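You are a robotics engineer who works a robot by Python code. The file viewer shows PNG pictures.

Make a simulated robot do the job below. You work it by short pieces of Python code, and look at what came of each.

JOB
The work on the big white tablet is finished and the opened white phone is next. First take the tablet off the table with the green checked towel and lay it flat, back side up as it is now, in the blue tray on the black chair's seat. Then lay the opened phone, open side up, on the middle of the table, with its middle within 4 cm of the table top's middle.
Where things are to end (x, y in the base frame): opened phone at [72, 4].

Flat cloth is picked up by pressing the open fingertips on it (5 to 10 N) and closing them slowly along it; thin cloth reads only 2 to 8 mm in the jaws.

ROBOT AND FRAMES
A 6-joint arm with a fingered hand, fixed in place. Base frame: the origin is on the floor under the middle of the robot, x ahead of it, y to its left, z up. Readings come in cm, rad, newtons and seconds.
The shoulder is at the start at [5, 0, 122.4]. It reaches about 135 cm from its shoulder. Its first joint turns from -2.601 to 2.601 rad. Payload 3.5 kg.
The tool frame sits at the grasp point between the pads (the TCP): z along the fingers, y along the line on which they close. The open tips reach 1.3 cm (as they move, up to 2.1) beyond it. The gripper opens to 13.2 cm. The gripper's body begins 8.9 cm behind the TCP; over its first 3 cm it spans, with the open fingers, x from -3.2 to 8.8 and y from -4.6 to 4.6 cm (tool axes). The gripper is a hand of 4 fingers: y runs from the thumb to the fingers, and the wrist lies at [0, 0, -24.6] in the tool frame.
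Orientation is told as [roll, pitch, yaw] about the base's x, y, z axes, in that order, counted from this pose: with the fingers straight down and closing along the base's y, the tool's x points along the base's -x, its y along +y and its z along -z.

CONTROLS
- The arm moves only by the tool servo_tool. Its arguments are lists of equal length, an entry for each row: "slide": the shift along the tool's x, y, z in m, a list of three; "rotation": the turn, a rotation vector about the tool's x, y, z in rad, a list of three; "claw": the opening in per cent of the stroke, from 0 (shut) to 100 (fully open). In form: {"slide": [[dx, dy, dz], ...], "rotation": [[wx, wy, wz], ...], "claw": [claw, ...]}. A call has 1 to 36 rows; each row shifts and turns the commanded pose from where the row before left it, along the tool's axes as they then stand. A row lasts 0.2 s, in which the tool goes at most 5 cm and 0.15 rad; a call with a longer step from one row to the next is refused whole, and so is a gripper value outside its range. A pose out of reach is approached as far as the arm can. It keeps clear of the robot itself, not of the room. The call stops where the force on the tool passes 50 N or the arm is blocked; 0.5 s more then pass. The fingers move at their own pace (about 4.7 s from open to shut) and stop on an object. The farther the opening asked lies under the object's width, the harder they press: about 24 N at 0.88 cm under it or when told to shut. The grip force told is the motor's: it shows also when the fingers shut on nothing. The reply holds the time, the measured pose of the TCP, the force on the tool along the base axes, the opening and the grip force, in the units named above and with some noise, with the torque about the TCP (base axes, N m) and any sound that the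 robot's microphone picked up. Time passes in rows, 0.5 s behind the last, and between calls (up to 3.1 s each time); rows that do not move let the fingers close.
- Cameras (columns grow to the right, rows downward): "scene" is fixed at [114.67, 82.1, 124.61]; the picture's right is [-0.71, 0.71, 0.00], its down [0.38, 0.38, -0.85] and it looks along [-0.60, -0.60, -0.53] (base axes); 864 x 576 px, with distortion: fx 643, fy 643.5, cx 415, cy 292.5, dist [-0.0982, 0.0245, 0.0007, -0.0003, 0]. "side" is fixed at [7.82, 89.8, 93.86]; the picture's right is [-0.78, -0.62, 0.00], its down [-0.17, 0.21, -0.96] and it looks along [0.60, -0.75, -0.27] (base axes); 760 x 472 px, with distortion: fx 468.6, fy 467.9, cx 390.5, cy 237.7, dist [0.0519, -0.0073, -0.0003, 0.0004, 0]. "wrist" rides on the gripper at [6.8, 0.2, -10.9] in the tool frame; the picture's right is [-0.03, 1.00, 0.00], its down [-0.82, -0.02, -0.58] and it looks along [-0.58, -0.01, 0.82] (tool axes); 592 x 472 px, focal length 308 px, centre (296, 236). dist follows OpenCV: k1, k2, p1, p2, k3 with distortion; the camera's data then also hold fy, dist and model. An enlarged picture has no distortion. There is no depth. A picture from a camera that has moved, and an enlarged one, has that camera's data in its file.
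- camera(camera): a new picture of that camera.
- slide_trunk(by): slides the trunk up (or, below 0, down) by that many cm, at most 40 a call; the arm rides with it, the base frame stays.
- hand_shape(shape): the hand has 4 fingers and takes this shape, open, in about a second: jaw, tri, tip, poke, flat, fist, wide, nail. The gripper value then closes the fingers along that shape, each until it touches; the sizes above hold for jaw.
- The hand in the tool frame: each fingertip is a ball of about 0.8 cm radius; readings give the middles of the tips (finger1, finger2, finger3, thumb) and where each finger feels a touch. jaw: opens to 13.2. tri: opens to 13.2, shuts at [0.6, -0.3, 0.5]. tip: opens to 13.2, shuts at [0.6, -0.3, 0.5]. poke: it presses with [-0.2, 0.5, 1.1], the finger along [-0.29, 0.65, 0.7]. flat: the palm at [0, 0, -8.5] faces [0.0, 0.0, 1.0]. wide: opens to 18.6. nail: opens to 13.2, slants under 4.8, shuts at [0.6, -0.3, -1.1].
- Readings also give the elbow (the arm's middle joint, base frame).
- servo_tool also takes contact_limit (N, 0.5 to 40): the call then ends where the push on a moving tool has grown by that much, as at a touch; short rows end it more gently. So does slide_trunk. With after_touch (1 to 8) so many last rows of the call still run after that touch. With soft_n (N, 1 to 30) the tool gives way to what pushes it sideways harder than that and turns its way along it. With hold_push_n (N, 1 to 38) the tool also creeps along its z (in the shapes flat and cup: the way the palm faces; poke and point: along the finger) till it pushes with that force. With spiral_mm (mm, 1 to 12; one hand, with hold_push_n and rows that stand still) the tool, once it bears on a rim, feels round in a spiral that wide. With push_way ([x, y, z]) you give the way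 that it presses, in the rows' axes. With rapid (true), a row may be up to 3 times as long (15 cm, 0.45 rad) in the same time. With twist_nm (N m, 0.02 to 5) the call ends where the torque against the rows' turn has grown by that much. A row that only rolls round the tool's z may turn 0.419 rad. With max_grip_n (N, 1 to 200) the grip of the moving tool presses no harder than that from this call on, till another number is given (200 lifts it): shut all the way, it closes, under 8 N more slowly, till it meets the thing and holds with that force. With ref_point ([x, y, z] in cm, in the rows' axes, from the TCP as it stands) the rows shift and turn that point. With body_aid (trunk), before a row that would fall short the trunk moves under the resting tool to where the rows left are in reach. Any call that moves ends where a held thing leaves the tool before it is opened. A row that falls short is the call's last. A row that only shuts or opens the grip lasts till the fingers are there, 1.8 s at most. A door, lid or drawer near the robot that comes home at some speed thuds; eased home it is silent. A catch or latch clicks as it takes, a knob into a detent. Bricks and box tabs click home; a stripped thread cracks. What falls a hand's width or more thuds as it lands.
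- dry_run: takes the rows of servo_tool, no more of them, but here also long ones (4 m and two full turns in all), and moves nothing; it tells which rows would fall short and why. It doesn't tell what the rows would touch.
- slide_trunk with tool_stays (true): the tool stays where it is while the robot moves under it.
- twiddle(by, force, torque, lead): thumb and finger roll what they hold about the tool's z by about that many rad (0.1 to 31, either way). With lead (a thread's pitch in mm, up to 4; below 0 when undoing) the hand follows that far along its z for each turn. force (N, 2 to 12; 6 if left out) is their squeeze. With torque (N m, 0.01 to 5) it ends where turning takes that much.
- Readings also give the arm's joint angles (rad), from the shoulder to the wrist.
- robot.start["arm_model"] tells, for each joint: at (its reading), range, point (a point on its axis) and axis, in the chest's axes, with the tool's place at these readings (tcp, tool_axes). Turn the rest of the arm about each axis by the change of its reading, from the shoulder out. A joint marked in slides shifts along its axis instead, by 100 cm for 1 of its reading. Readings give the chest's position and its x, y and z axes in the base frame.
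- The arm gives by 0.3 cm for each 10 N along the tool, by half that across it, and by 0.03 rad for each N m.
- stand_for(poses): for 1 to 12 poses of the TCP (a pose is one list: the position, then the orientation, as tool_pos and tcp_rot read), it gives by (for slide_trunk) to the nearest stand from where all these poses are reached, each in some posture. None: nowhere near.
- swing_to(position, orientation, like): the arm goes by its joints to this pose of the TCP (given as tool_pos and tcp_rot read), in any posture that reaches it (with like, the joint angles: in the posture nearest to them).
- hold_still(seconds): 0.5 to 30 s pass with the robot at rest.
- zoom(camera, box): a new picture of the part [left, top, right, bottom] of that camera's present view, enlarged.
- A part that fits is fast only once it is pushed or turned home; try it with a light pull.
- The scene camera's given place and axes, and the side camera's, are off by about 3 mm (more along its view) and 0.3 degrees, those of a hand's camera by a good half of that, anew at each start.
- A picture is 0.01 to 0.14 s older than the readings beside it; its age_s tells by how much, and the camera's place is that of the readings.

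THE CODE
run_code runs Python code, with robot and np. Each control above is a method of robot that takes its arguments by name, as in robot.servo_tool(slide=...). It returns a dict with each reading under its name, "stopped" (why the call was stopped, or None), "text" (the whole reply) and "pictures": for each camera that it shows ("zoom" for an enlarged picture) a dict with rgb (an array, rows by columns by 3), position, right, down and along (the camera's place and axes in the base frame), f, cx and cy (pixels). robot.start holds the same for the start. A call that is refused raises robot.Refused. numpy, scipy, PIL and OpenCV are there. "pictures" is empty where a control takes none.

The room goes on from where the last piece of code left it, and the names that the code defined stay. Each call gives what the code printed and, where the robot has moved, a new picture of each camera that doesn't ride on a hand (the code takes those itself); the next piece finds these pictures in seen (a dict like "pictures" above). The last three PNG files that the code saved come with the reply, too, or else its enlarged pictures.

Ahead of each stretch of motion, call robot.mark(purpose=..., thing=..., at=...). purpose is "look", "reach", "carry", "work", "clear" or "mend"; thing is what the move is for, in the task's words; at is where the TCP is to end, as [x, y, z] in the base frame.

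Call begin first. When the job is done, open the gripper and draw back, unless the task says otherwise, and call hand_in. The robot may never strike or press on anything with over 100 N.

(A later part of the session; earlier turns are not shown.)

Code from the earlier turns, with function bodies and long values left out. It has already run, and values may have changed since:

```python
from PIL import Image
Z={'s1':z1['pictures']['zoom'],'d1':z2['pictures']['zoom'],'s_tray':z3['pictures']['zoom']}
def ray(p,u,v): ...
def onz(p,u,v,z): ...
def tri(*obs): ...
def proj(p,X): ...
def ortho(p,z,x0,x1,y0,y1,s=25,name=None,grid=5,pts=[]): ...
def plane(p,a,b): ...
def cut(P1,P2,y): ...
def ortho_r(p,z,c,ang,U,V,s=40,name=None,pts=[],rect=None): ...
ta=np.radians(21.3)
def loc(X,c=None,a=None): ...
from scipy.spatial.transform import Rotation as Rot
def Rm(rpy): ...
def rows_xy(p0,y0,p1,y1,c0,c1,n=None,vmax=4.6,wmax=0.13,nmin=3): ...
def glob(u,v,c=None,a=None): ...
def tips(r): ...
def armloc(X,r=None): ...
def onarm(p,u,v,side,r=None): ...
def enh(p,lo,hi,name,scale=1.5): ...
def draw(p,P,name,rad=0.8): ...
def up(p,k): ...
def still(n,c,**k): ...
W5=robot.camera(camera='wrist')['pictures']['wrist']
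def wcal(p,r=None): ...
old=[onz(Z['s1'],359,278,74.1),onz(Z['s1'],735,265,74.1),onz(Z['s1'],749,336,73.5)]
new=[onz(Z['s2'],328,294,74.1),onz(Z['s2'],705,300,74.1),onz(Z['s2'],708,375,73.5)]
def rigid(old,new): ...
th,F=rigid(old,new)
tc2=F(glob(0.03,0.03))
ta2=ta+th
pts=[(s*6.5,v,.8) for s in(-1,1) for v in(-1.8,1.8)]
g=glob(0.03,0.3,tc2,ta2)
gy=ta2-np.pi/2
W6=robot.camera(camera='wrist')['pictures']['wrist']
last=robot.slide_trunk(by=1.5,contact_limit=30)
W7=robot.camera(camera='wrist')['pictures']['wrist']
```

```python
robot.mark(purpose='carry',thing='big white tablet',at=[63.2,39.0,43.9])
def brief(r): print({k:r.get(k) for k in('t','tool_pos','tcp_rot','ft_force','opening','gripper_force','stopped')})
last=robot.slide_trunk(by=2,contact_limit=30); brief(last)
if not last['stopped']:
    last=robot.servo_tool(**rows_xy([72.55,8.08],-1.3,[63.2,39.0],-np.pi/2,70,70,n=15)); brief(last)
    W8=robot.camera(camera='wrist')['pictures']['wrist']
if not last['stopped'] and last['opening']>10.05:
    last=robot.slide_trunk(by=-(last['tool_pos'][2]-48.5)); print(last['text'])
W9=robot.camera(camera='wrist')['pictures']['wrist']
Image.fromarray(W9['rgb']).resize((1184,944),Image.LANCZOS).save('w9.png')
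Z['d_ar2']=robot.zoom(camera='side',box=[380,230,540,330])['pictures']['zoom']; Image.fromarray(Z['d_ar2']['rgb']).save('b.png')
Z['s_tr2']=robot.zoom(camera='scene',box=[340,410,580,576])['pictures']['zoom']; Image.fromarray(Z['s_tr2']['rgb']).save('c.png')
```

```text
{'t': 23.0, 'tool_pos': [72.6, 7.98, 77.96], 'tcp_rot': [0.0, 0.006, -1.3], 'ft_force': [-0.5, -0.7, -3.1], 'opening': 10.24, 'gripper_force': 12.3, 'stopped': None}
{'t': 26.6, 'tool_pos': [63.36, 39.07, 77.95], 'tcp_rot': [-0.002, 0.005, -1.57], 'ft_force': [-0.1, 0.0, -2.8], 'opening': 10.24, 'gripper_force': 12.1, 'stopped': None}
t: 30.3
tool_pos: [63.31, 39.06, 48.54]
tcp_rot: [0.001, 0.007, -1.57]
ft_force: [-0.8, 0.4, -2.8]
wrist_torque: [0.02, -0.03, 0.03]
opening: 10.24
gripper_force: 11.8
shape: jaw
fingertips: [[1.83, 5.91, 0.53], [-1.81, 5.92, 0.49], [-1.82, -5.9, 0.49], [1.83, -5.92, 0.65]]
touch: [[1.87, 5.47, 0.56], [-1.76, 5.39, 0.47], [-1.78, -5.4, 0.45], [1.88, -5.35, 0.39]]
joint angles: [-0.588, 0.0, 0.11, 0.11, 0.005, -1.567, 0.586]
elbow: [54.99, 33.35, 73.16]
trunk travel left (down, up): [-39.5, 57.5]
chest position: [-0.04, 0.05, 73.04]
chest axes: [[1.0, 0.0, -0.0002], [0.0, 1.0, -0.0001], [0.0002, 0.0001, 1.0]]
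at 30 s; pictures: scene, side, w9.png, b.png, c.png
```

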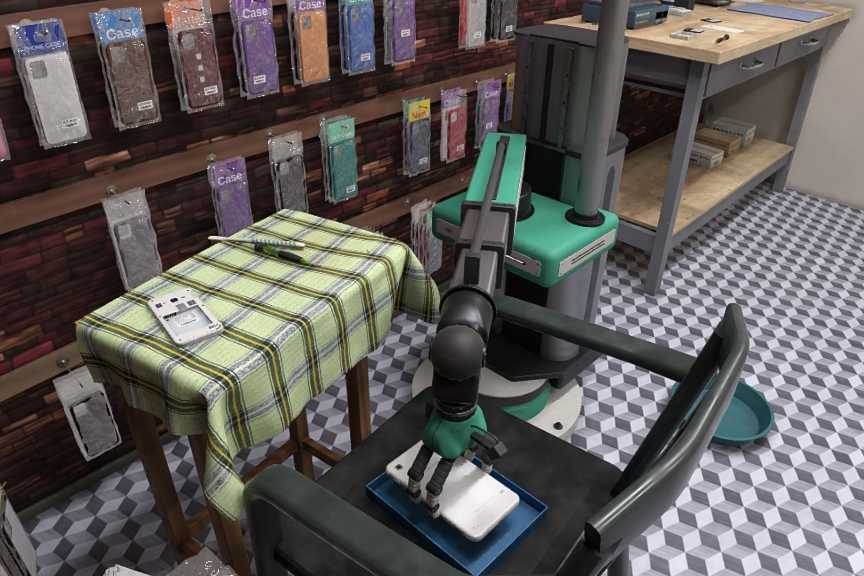

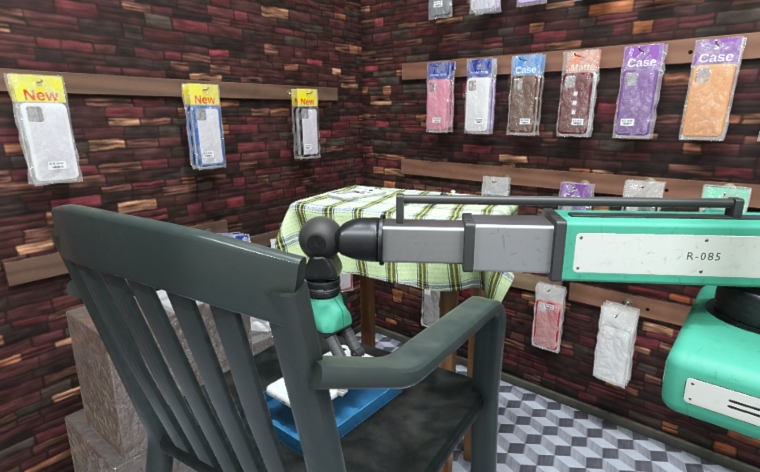

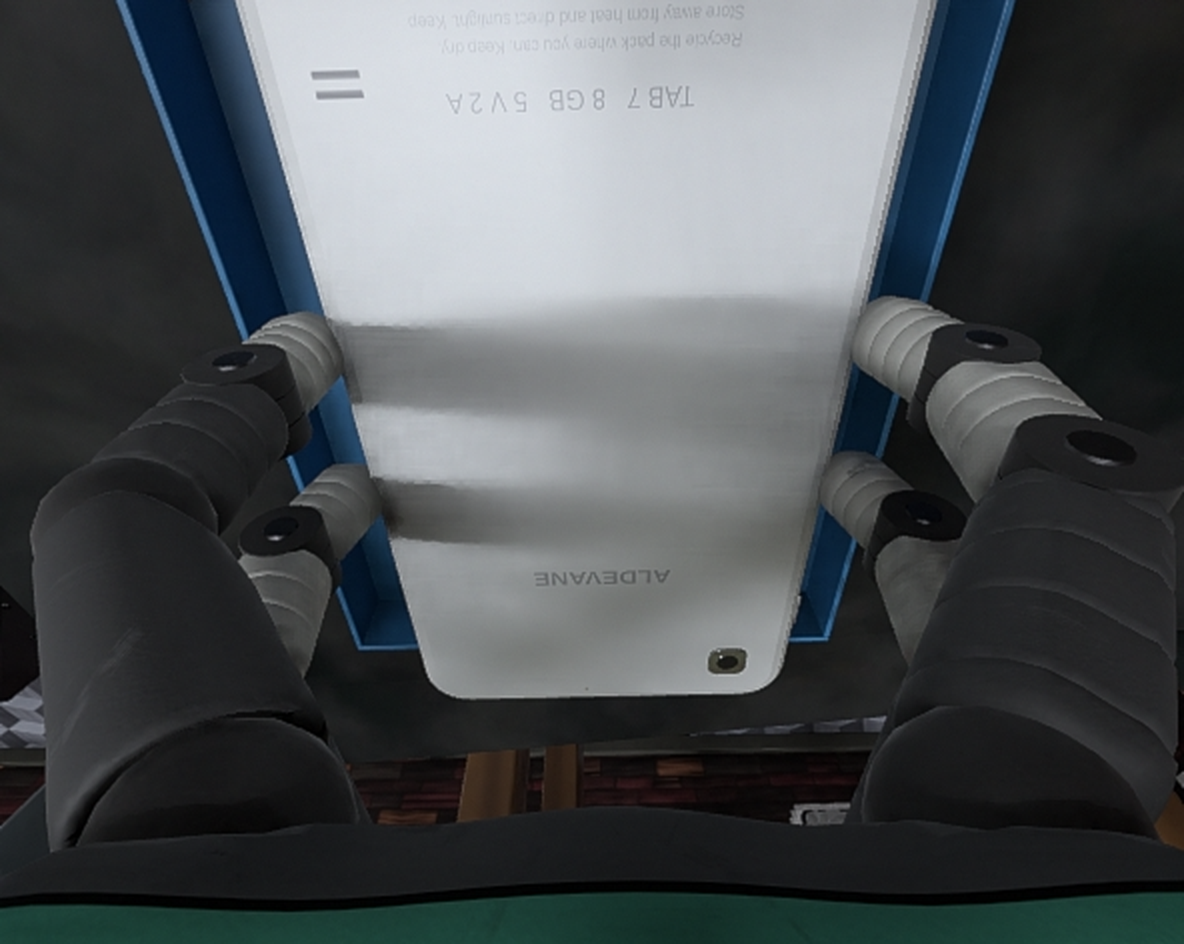

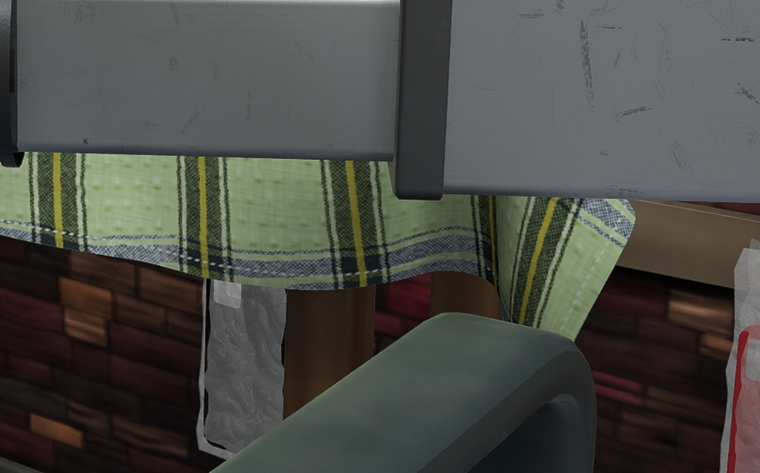

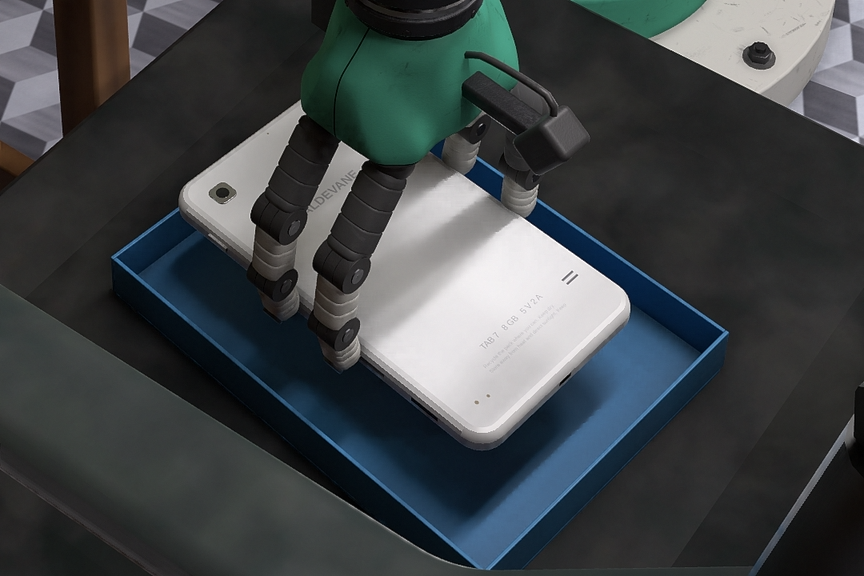

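```python
Wc=wcal(W9)
print('A',tri((Z['s_tray'],359,74),(Wc,358/2-.25,649/2-.25)),'D',tri((Z['s_tray'],111,257),(Wc,829/2-.25,640/2-.25),(Z['d_tray'],390,60)))
for z in (44.5,44.7,44.9,45.1):
    a=onz(Wc,358/2-.25,649/2-.25,z);d=onz(Wc,829/2-.25,640/2-.25,z);print(z,a.round(2),d.round(2),np.linalg.norm(a-d).round(2),onz(Wc,117/2-.25,0,z).round(2),onz(Wc,1015/2-.25,0,z).round(2))
print('floor edge',[(z,onz(Wc,192/2-.25,0,z).round(2)) for z in (42.2,42.5,42.8)], onz(Wc,126/2-.25,0,44.85).round(2))
print('tablet far end',onz(Wc,600/2,696/2,47.9+.25).round(2))
print('tablet cam by scene', onz(Z['s_tr2'],223,194,48.27).round(2),'by wrist',onz(Wc,727/2-.25,661/2-.25,48.27).round(2))
print('tablet spk by scene', onz(Z['s_tr2'],570,278,48.27).round(2),'by wrist',onz(Wc,338/2-.25,85/2-.25,48.27).round(2))
for s in (2.8,3.1,3.4,3.7): print(s,'tube2',onarm(Z['d_ar2'],520,196,s),onarm(Z['d_ar2'],740,202,s),'collar',onarm(Z['d_ar2'],440,200,s),onarm(Z['d_ar2'],398,198,s))
a=0.588
for r in (38,40,42,44,45.5,47):
    X=np.array([5+r*np.cos(a)-3.1*np.sin(a),r*np.sin(a)+3.1*np.cos(a),64.7]); print(r,X.round(1),proj(Z['d_ar2'],X).round(0))
Image.fromarray(W8['rgb']).resize((1184,944),Image.LANCZOS).save('w8.png')
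Z['s_arm2']=robot.zoom(camera='scene',box=[400,200,580,320])['pictures']['zoom']; enh(Z['s_arm2'],0,160,'b.png',1)
Z['d_arm2']=robot.zoom(camera='side',box=[380,195,590,325])['pictures']['zoom']; enh(Z['d_arm2'],0,220,'c.png',1)
```

```text
A (array([54.  , 27.14, 44.17]), [0.05, 0.05]) D (array([71.52, 27.7 , 44.78]), [0.14, 0.2, 0.06])
44.5 [54.26 27.59 44.5 ] [71.65 27.67 44.5 ] 17.38 [54.24 46.71 44.5 ] [71.6  46.29 44.5 ]
44.7 [54.39 27.84 44.7 ] [71.54 27.91 44.7 ] 17.15 [54.37 46.7  44.7 ] [71.49 46.28 44.7 ]
44.9 [54.51 28.08 44.9 ] [71.43 28.15 44.9 ] 16.92 [54.49 46.69 44.9 ] [71.38 46.28 44.9 ]
45.1 [54.63 28.32 45.1 ] [71.32 28.39 45.1 ] 16.68 [54.61 46.68 45.1 ] [71.27 46.27 45.1 ]
floor edge [(42.2, array([54.51, 46.81, 42.2 ])), (42.5, array([54.66, 46.79, 42.5 ])), (42.8, array([54.82, 46.78, 42.8 ]))] [54.63 46.69 44.85]
tablet far end [63.26 29.69 48.15]
tablet cam by scene [67.18 30.79 48.27] by wrist [66.86 31.41 48.27]
tablet spk by scene [59.6  45.23 48.27] by wrist [59.48 45.38 48.27]
2.8 tube2 [42.74  2.8  -3.82] [35.63  2.8  -3.81] collar [45.35  2.8  -4.04] [46.73  2.8  -4.01]
3.1 tube2 [42.78  3.1  -3.71] [35.7  3.1 -3.7] collar [45.38  3.1  -3.93] [46.76  3.1  -3.9 ]
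3.4 tube2 [42.82  3.4  -3.61] [35.77  3.4  -3.6 ] collar [45.41  3.4  -3.83] [46.78  3.4  -3.8 ]
3.7 tube2 [42.86  3.7  -3.5 ] [35.84  3.7  -3.49] collar [45.44  3.7  -3.72] [46.8   3.7  -3.69]
38 [34.9 23.7 64.7] [[657. 331.]]
40 [36.6 24.8 64.7] [[596. 329.]]
42 [38.2 25.9 64.7] [[536. 327.]]
44 [39.9 27.  64.7] [[475. 324.]]
45.5 [41.1 27.8 64.7] [[430. 323.]]
47 [42.4 28.7 64.7] [[385. 321.]]
at 30 s; pictures: w8.png, b.png, c.png
```

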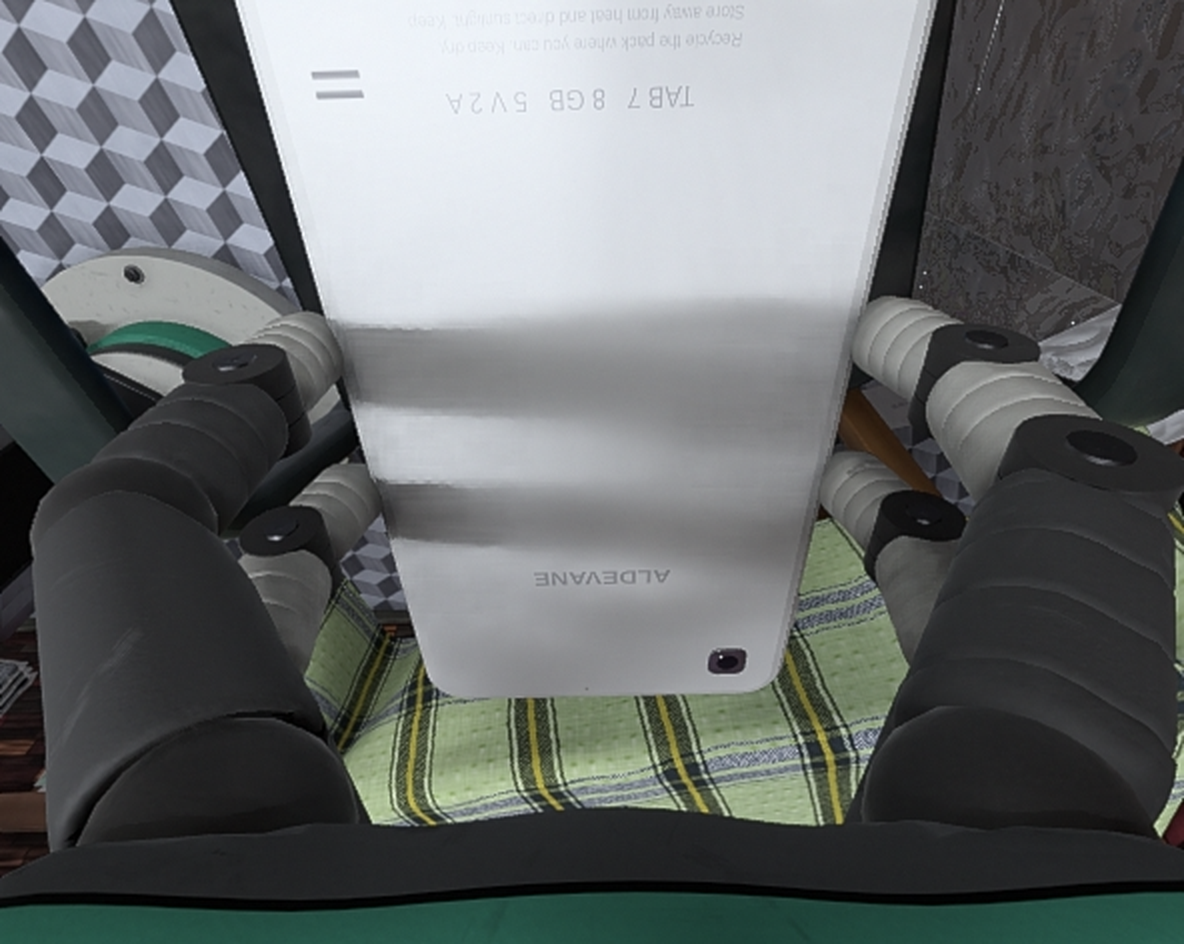

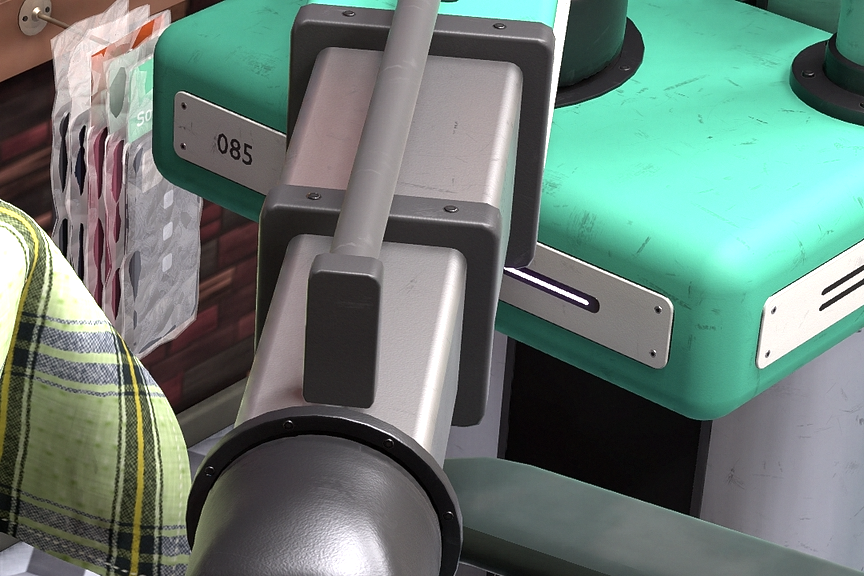

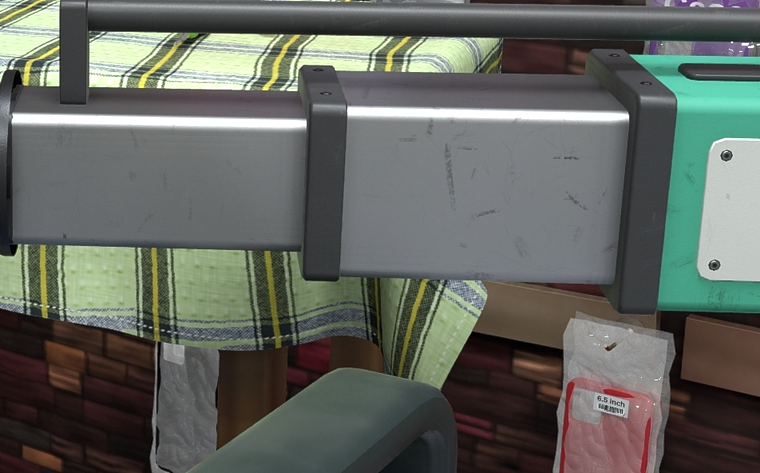

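```python
robot.mark(purpose='carry',thing='big white tablet',at=[63.2,39.0,44.2])
last=robot.slide_trunk(by=-4.2,contact_limit=2.5); print(last['text'])
W10=robot.camera(camera='wrist')['pictures']['wrist']
Image.fromarray(W10['rgb']).resize((1184,944),Image.LANCZOS).save('w10.png')
Z['d_ar3']=robot.zoom(camera='side',box=[425,260,551,338])['pictures']['zoom']; enh(Z['d_ar3'],0,200,'b.png',1)
Z['s_tr3']=robot.zoom(camera='scene',box=[390,455,534,551])['pictures']['zoom']; Image.fromarray(Z['s_tr3']['rgb']).save('c.png')
```

```text
t: 33.4
tool_pos: [63.18, 38.93, 44.25]
tcp_rot: [0.0, 0.004, -1.57]
ft_force: [-0.8, -0.7, -3.5]
wrist_torque: [-0.01, -0.05, 0.01]
opening: 10.24
gripper_force: 12.4
shape: jaw
fingertips: [[1.83, 5.91, 0.53], [-1.81, 5.92, 0.49], [-1.82, -5.9, 0.49], [1.83, -5.92, 0.65]]
touch: [[1.72, 5.35, 0.53], [-1.85, 5.39, 0.48], [-1.8, -5.44, 0.48], [1.82, -5.41, 0.4]]
joint angles: [-0.588, 0.0, 0.11, 0.11, 0.005, -1.567, 0.588]
elbow: [54.98, 33.33, 68.77]
trunk travel left (down, up): [-35.3, 61.7]
chest position: [-0.03, 0.03, 69.0]
chest axes: [[1.0, 0.0, -0.0002], [0.0, 1.0, -0.0001], [0.0002, 0.0001, 1.0]]
at 33 s; pictures: scene, side, w10.png, b.png, c.png
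```

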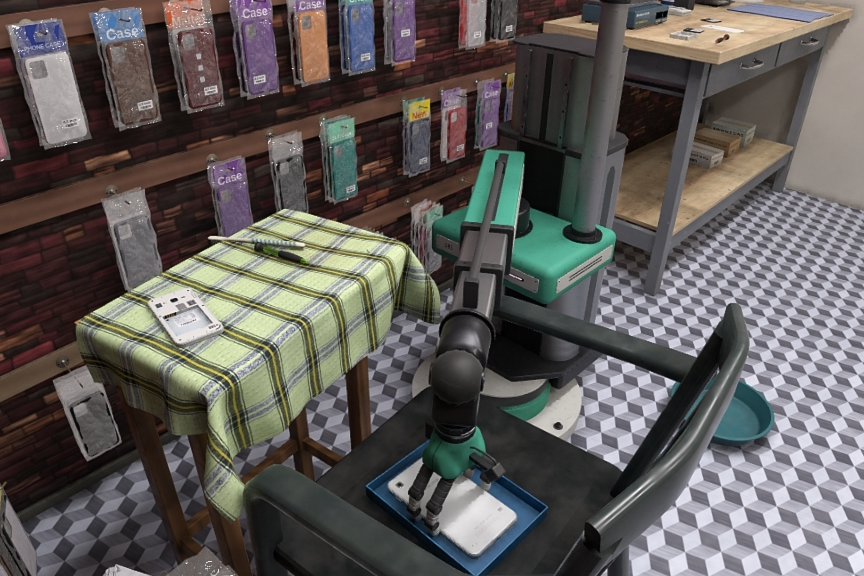

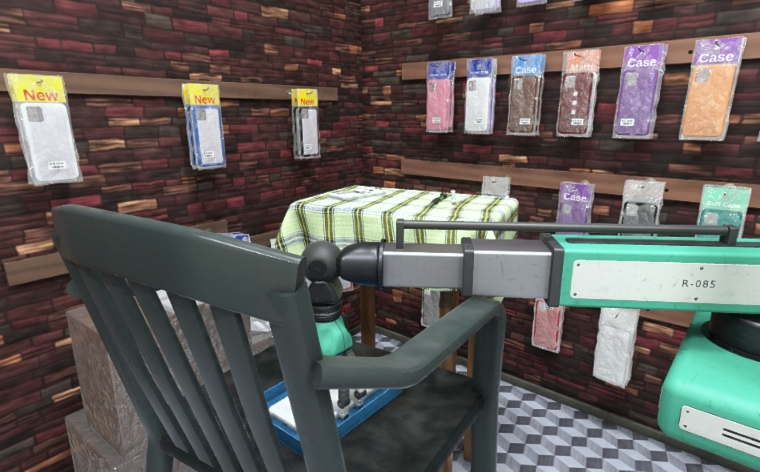

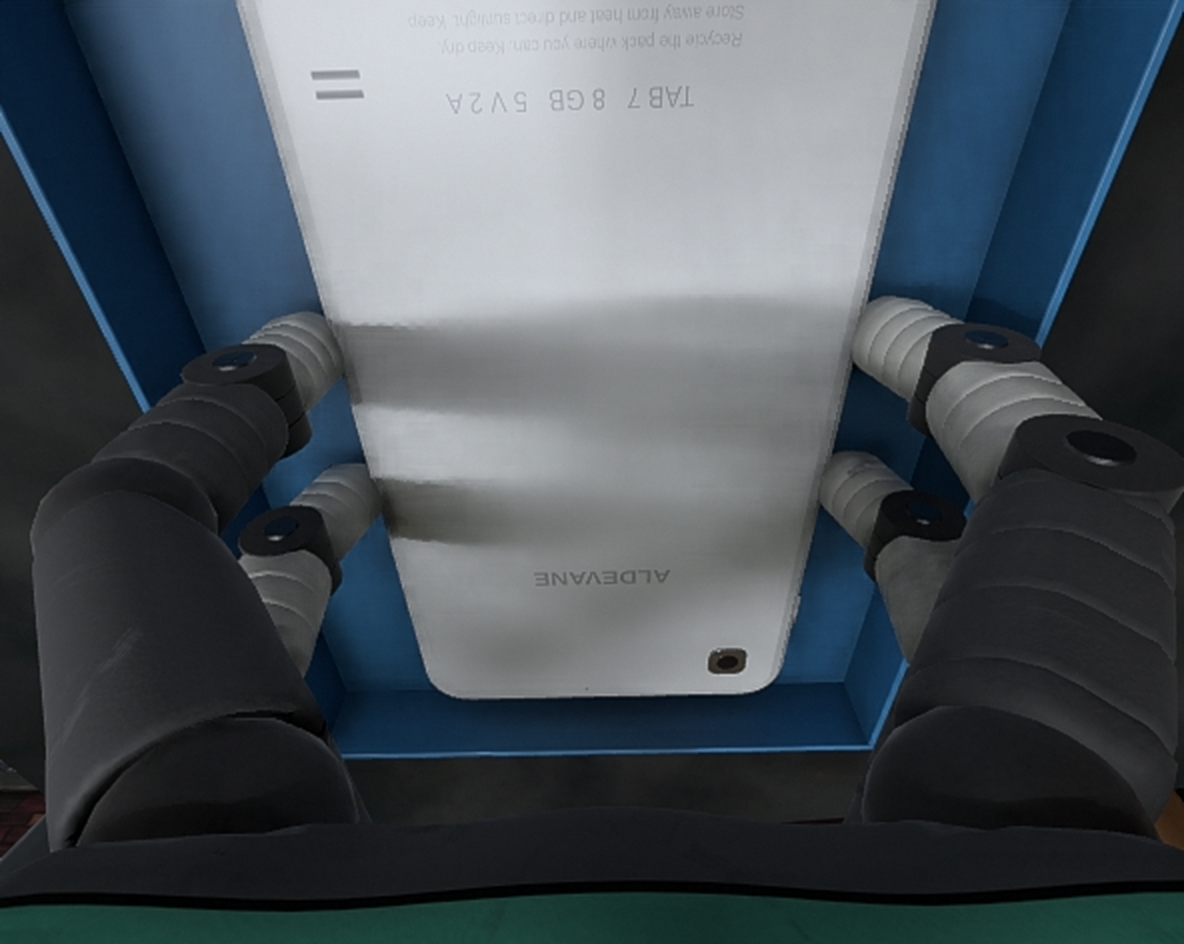

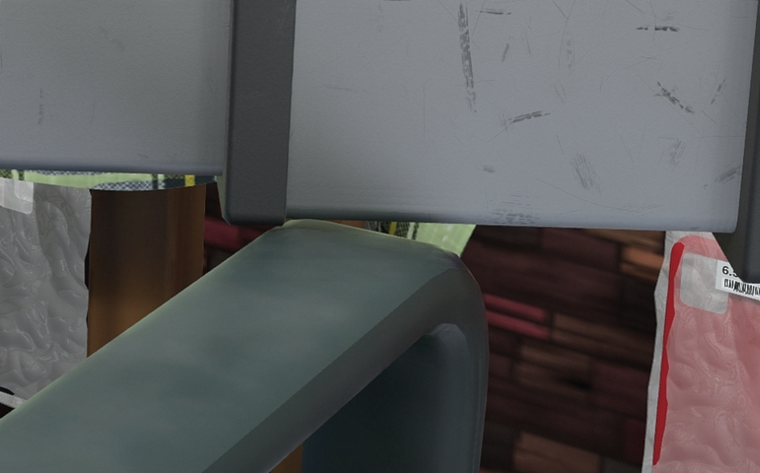

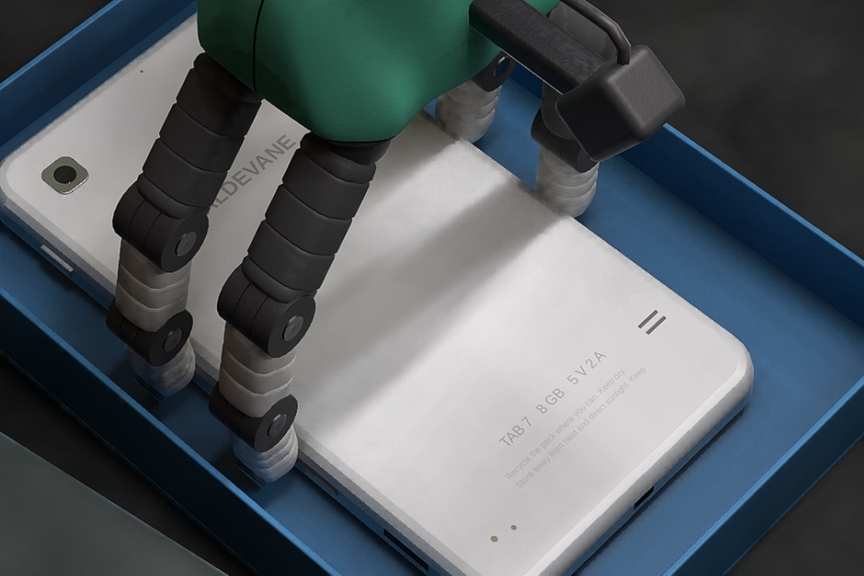

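```python
Wc=wcal(W10); print(Wc['position'])
for z in (42.3,42.5,42.7,42.9):
    L=onz(Wc,137/2,172/2,z);R=onz(Wc,1020/2,157/2,z);print('floor',z,L.round(2),R.round(2),(R[0]-L[0]).round(2))
for z in (44.6,44.8,45.0):
    L=onz(Wc,78/2,265/2,z);R=onz(Wc,1106/2,170/2,z);print('rim in',z,L.round(2),R.round(2),(R[0]-L[0]).round(2))
for z in (43.3,43.5,43.7):
    L=onz(Wc,282/2,170/2,z);R=onz(Wc,896/2,170/2,z);print('tab',z,L.round(2),R.round(2),(R[0]-L[0]).round(2))
```

```text
[63.240051 45.733995 55.430034]
floor 42.3 [54.35 43.88 42.3 ] [71.4  43.74 42.3 ] 17.05
floor 42.5 [54.49 43.91 42.5 ] [71.28 43.78 42.5 ] 16.79
floor 42.7 [54.62 43.94 42.7 ] [71.15 43.81 42.7 ] 16.53
floor 42.9 [54.76 43.97 42.9 ] [71.03 43.84 42.9 ] 16.27
rim in 44.6 [54.23 42.77 44.6 ] [71.42 43.87 44.6 ] 17.19
rim in 44.8 [54.39 42.83 44.8 ] [71.26 43.91 44.8 ] 16.87
rim in 45.0 [54.56 42.88 45.  ] [71.11 43.94 45.  ] 16.55
tab 43.3 [57.64 44.   43.3 ] [68.64 43.74 43.3 ] 11.0
tab 43.5 [57.73 44.02 43.5 ] [68.55 43.77 43.5 ] 10.81
tab 43.7 [57.83 44.05 43.7 ] [68.46 43.8  43.7 ] 10.63
at 33 s; pictures: none, as the robot has not moved
```

```python
robot.mark(purpose='clear',thing='big white tablet',at=[63.2,39.0,80.0])
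last=still(5,[76.5,79,81.5,84,86.5]); claw_now=86.5; print(last['text'])
W11=robot.camera(camera='wrist')['pictures']['wrist']
Image.fromarray(W11['rgb']).resize((1184,944),Image.LANCZOS).save('w11.png')
if not last.get('touch') and last['gripper_force']<1:
    last=robot.slide_trunk(by=35.7); brief(last)
Z['s_tr4']=robot.zoom(camera='scene',box=[340,410,580,576])['pictures']['zoom']; Image.fromarray(Z['s_tr4']['rgb']).save('c.png')
Z['s_ph2']=robot.zoom(camera='scene',box=[115,268,259,364])['pictures']['zoom']
pc=np.array([85.6,5.8]); pa=np.radians(-9.5)
ortho_r(Z['s_ph2'],73.95,pc,pa,(-8,8),(-10,10),s=45,name='a.png',rect=(6.6,13.2));
```

```text
t: 35.2
tool_pos: [63.01, 39.04, 44.13]
tcp_rot: [0.0, 0.004, -1.57]
ft_force: [-0.4, -0.4, 0.0]
mean force: [-0.08, -0.1, -1.0]
wrist_torque: [-0.04, 0.01, 0.0]
opening: 11.2
gripper_force: 0.1
shape: jaw
fingertips: [[1.78, 6.45, 0.47], [-1.8, 6.48, 0.49], [-1.81, -6.51, 0.49], [1.82, -6.53, 0.51]]
joint angles: [-0.588, 0.0, 0.11, 0.11, 0.005, -1.567, 0.588]
elbow: [55.17, 33.41, 68.94]
joints allow a turn about the tool's z of: [2.269, -3.491]
the upper arm leant on something, up to 5 N
trunk travel left (down, up): [-35.3, 61.7]
chest position: [-0.12, 0.04, 68.76]
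chest axes: [[1.0, 0.0, 0.0], [0.0, 1.0, 0.0001], [0.0, -0.0001, 1.0]]
{'t': 39.8, 'tool_pos': [63.28, 39.07, 79.85], 'tcp_rot': [0.0, 0.004, -1.57], 'ft_force': [-0.2, 0.2, -0.2], 'opening': 11.2, 'gripper_force': 0.0, 'stopped': None}
at 40 s; pictures: scene, side, w11.png, c.png, a.png
```

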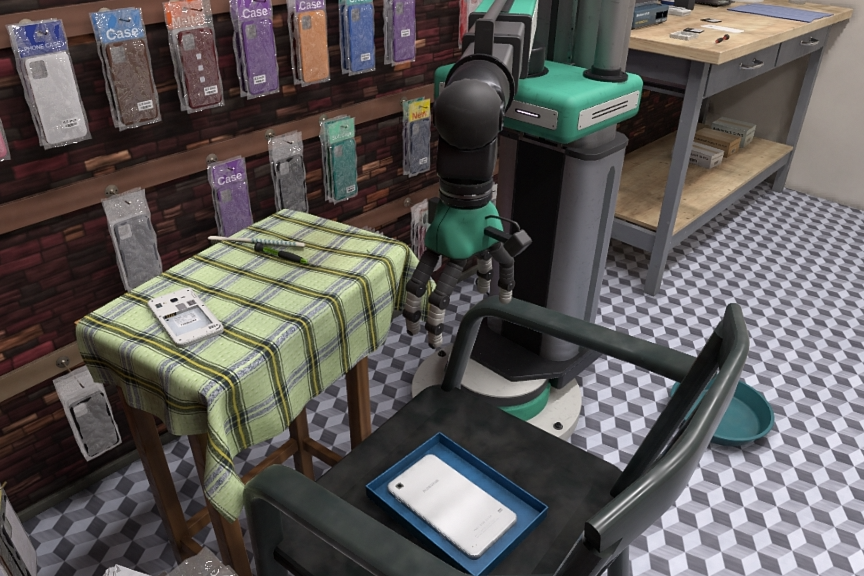

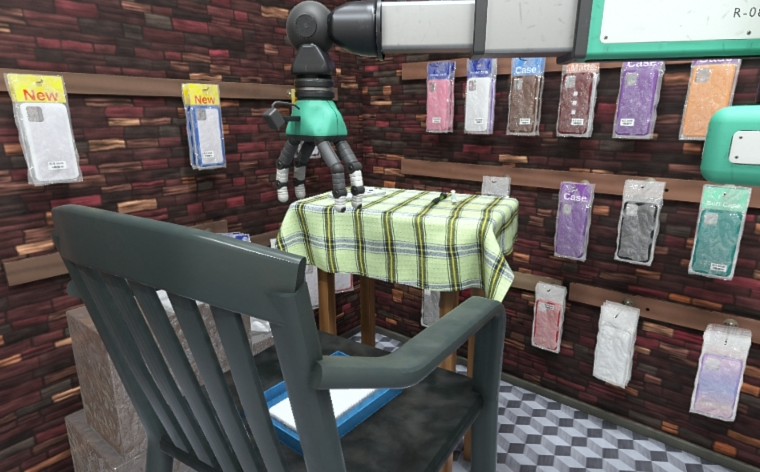

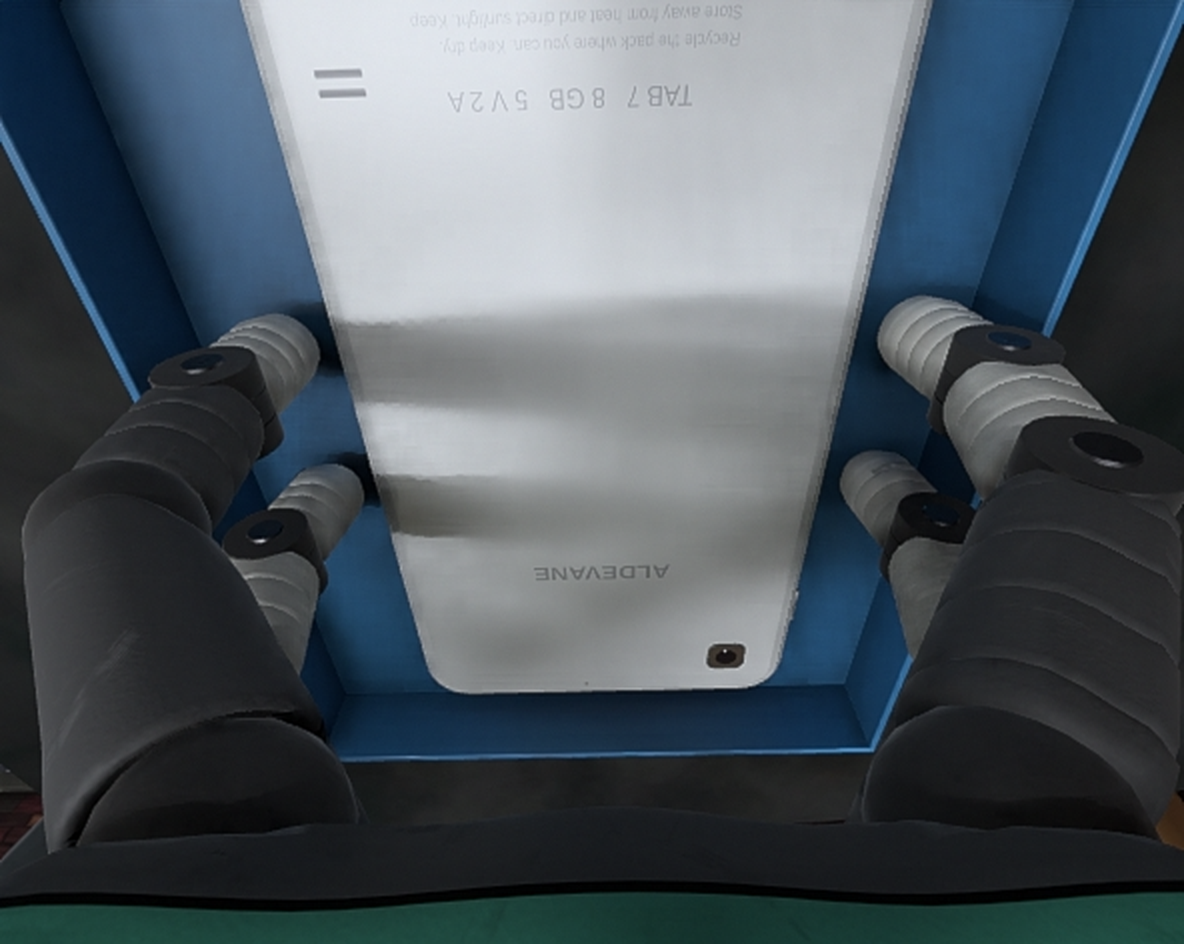

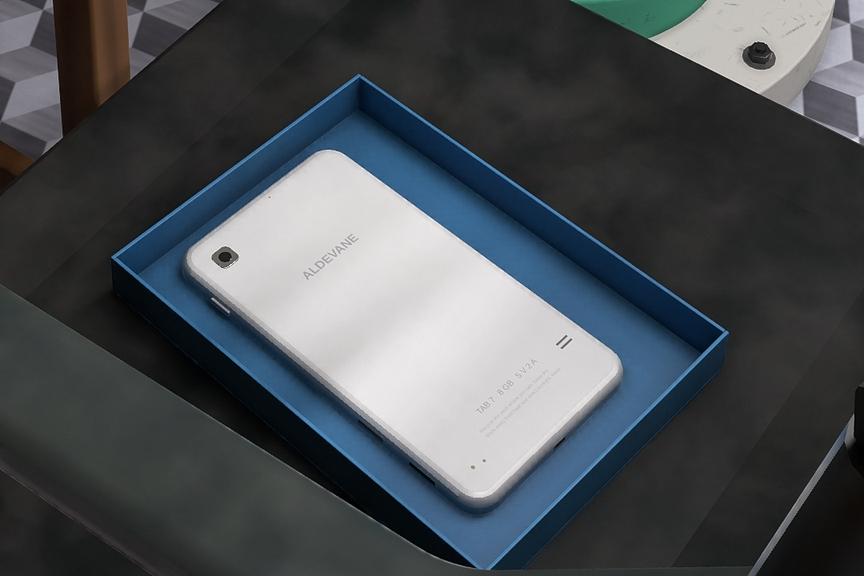

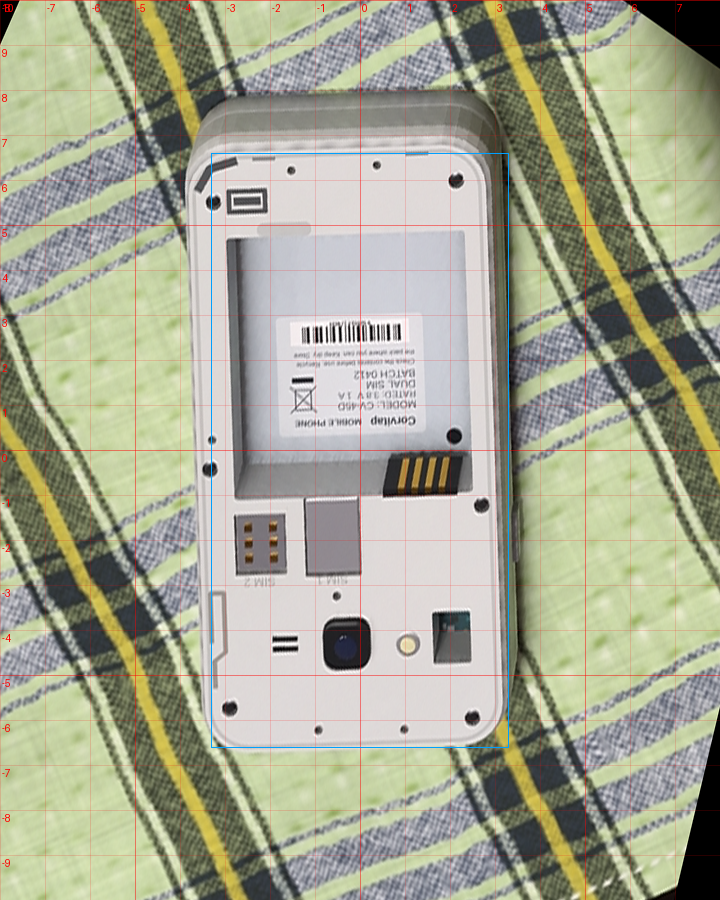

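```python
pc=np.array([85.14,6.27]); pa=np.radians(-7.6)
g=glob(0,0.6,pc,pa); gy=pa-np.pi/2
robot.mark(purpose='reach',thing='opened white phone',at=[float(g[0]),float(g[1]),74.3])
last=robot.servo_tool(**rows_xy([63.22,39.03],-1.57,g,gy,86.5,57)); claw_now=57; print(last['text'])
W12=robot.camera(camera='wrist')['pictures']['wrist']
Image.fromarray(W12['rgb']).resize((1184,944),Image.LANCZOS).save('w12.png')
pts=[list(loc(t,pc,pa))+[0.8] for t in tips(last)]; print(g,pts)
ortho_r(wcal(W12),73.9,pc,pa,(-8,8),(-10,10),s=45,name='a.png',rect=(6.7,13.4),pts=pts);
```

```text
t: 41.7
tool_pos: [73.57, 23.6, 79.82]
tcp_rot: [0.001, 0.009, -1.626]
ft_force: [-0.8, 0.7, 0.6]
wrist_torque: [0.0, -0.01, -0.01]
opening: 8.85
gripper_force: 0.0
shape: jaw
fingertips: [[1.73, 5.36, 0.54], [-1.82, 5.26, 0.52], [-1.73, -5.31, 0.45], [1.75, -5.38, 0.61]]
joint angles: [-0.33, 0.0, 0.122, 0.122, 0.007, -1.567, 0.386]
elbow: [64.17, 20.17, 104.67]
out of reach, approached as far as the arm can: row 7 (row 7: the arm can't take that pose from this posture; short by 3.4 cm and 0.017 rad)
joints allow a turn about the tool's z of: [2.618, -3.316]
trunk travel left (down, up): [-71.0, 26.0]
chest position: [-0.01, 0.03, 104.59]
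chest axes: [[1.0, -0.0001, 0.0], [0.0001, 1.0, 0.0], [0.0, 0.0, 1.0]]
[85.21935383  6.86472932] [[np.float64(-8.55), np.float64(17.79), 0.8], [np.float64(-8.38), np.float64(14.24), 0.8], [np.float64(-18.92), np.float64(13.52), 0.8], [np.float64(-19.26), np.float64(16.98), 0.8]]
at 42 s; pictures: scene, side, w12.png, a.png
```

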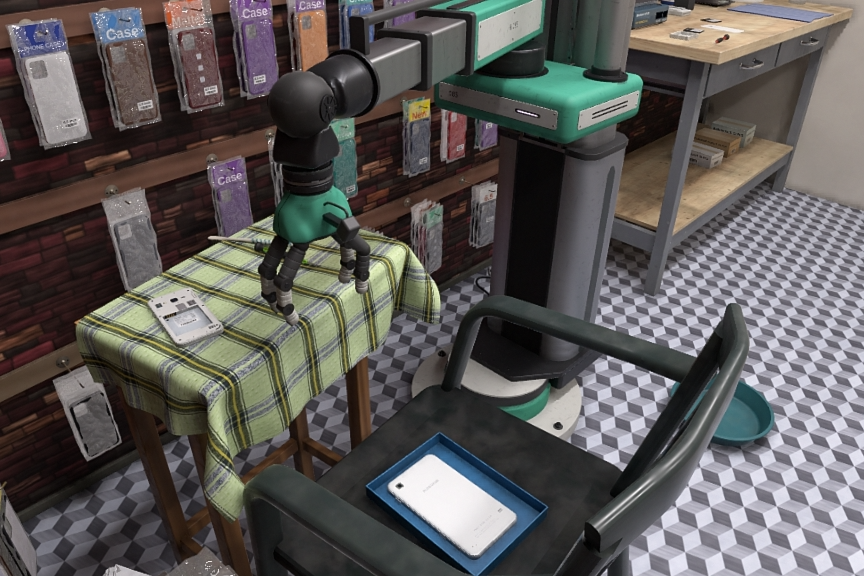

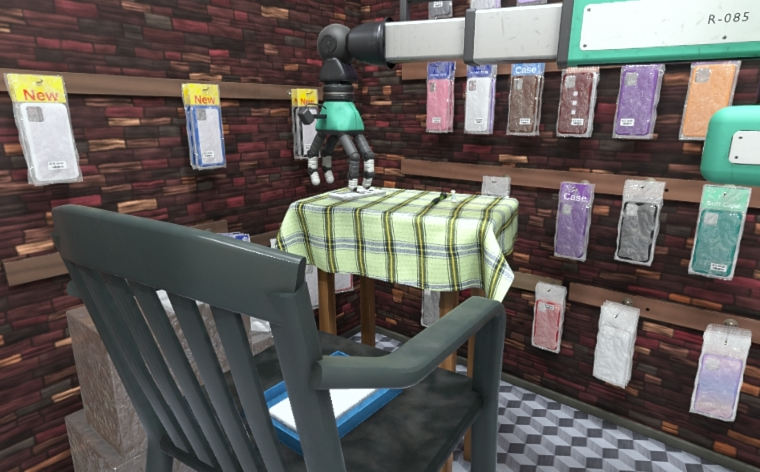

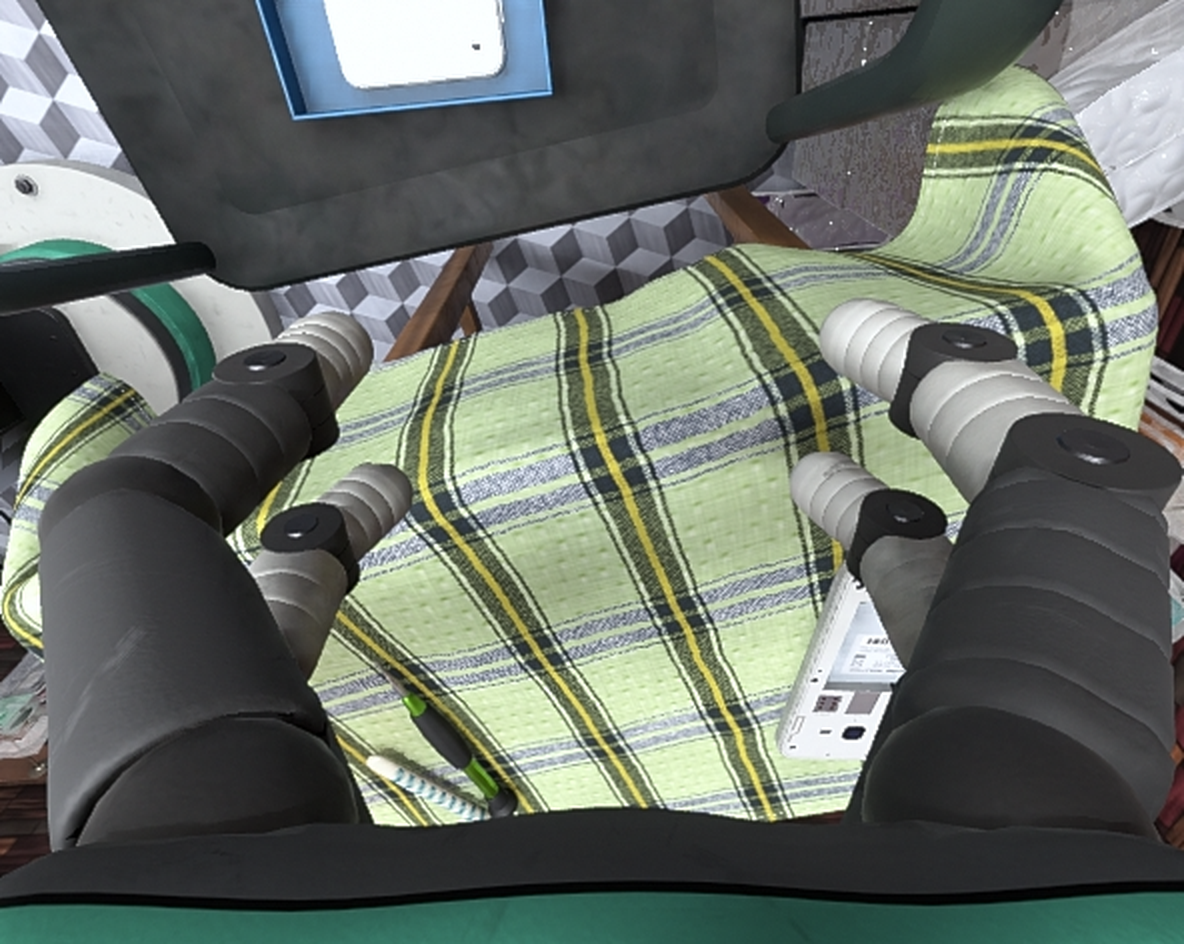

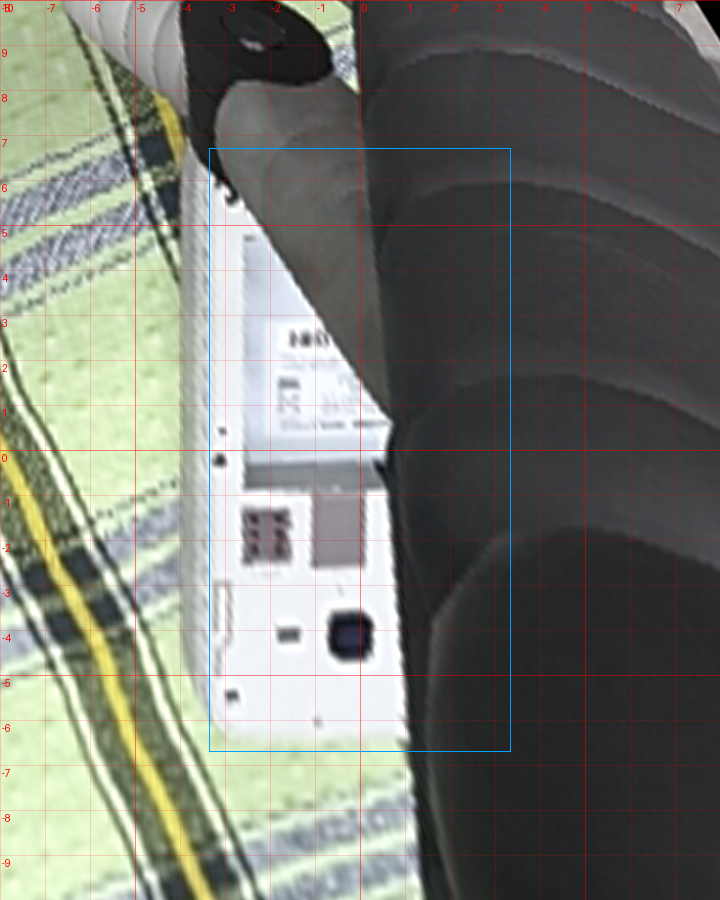

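```python
def rows2(p0,rpy0,p1,rpy1,c0,c1,n=None,vmax=4.4,wmax=0.13,nmin=3,dz=0):
    p0=np.array(p0[:2],float);p1=np.array(p1[:2],float);rpy0=np.array(rpy0,float);rpy1=np.array(rpy1,float)
    if n is None: n=max(nmin,int(np.ceil(1.5*max(np.linalg.norm(p1-p0)/vmax,abs(rpy1[2]-rpy0[2])/wmax))))
    t=np.linspace(0,1,n+1); s=3*t**2-2*t**3
    sl=[];ro=[];cl=[]
    for i in range(n):
        R=Rm(rpy0+(rpy1-rpy0)*s[i]); Rn=Rm(rpy0+(rpy1-rpy0)*s[i+1]); d=np.append(p1-p0,dz)*(s[i+1]-s[i])/100
        sl.append((R.T@d).tolist()); ro.append(Rot.from_matrix(R.T@Rn).as_rotvec().tolist()); cl.append(float(c0+(c1-c0)*s[i+1]))
    return dict(slide=sl,rotation=ro,claw=cl)
g=glob(0,0.7,pc,pa)
rA=rows_xy(last['tool_pos'],last['tcp_rot'][2],g,gy,69,57)
rB=rows2(last['tool_pos'],last['tcp_rot'],g,[0,0,gy],69,57)
rC=rows2(last['tool_pos'],last['tcp_rot'],g,[0,0.003,gy],69,57)
for r in (rA,rB,rC): print(robot.dry_run(**r)['text'])
print(g)
```

```text
every row is in reach
fingertips at the last pose, as now bent (base frame): [[90.7, 8.2, 79.5], [90.1, 4.6, 79.5], [79.6, 6.1, 79.5], [80.0, 9.7, 79.4]]
would fall short: row 4 (row 4: the arm can't take that pose from this posture; short by 3.2 cm and 0.017 rad; no clear posture reaches the last pose from here; with body_aid the robot looks for a place from which the rows are in reach)
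fingertips at the last pose, as now bent (base frame): [[90.7, 8.2, 79.6], [90.1, 4.6, 79.6], [79.6, 6.1, 79.6], [80.0, 9.7, 79.5]]
would fall short: row 4 (row 4: the arm can't take that pose from this posture; short by 2.2 cm and 0.0 rad; no clear posture reaches the last pose from here; with body_aid the robot looks for a place from which the rows are in reach)
fingertips at the last pose, as now bent (base frame): [[90.7, 8.2, 79.6], [90.1, 4.6, 79.6], [79.6, 6.1, 79.6], [80.0, 9.7, 79.5]]
[85.23257947  6.96385088]
at 42 s; pictures: scene, side
```

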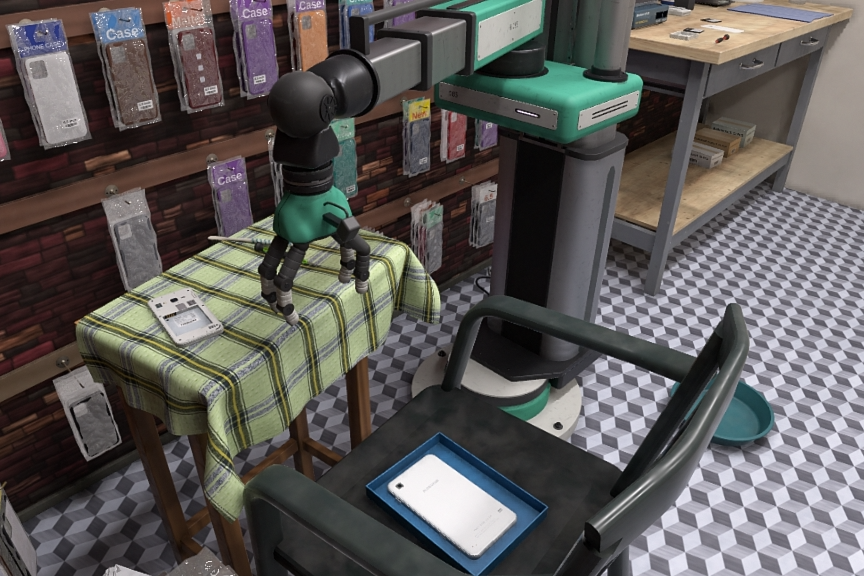

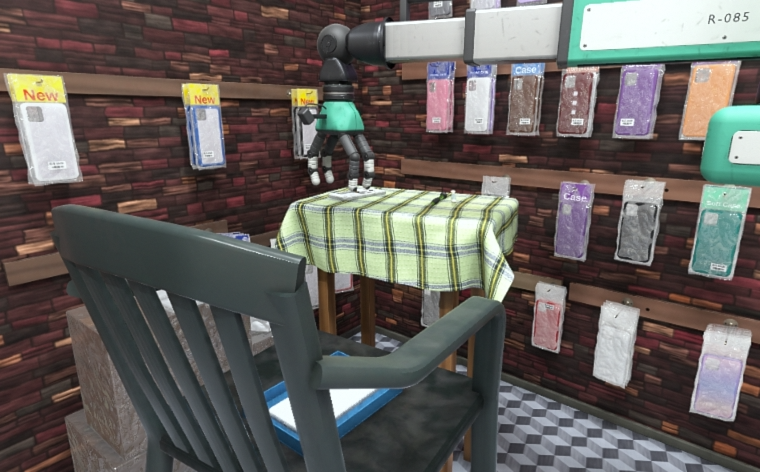

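```python
robot.mark(purpose='reach',thing='opened white phone',at=[float(g[0]),float(g[1]),74.3])
last=robot.servo_tool(**rA); claw_now=57; print(last['text'])
W12=robot.camera(camera='wrist')['pictures']['wrist']
Image.fromarray(W12['rgb']).resize((1184,944),Image.LANCZOS).save('w12.png')
pts=[list(loc(t,pc,pa))+[0.8] for t in tips(last)]; print(g,np.array(pts))
ortho_r(wcal(W12),73.9,pc,pa,(-8,8),(-10,10),s=45,name='a.png',rect=(6.7,13.4),pts=pts)
print((W12['position']-np.array(last['tool_pos']))@Rm(last['tcp_rot']))
```

```text
t: 43.4
tool_pos: [82.76, 10.66, 79.88]
tcp_rot: [-0.002, 0.002, -1.691]
ft_force: [0.6, 0.8, -1.0]
wrist_torque: [-0.03, -0.03, -0.01]
opening: 7.57
gripper_force: 0.0
shape: jaw
fingertips: [[1.83, 4.48, 0.46], [-1.83, 4.49, 0.53], [-1.81, -4.5, 0.48], [1.79, -4.59, 0.54]]
joint angles: [-0.136, 0.0, 0.152, 0.152, 0.003, -1.573, 0.257]
elbow: [72.72, 9.4, 104.75]
out of reach, approached as far as the arm can: row 6 (row 6: the arm can't take that pose from this posture; short by 3.1 cm and 0.017 rad)
joints allow a turn about the tool's z of: [2.618, -3.142]
trunk travel left (down, up): [-71.0, 26.0]
chest position: [-0.02, 0.04, 104.59]
chest axes: [[1.0, -0.0001, 0.0], [0.0001, 1.0, 0.0], [0.0, 0.0, 1.0]]
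[85.23257947  6.96385088] [[ 1.52  5.92  0.8 ]
 [ 1.57  2.26  0.8 ]
 [-7.42  2.17  0.8 ]
 [-7.55  5.77  0.8 ]]
[  6.86423443   0.24922026 -11.14681457]
at 43 s; pictures: scene, side, w12.png, a.png
```

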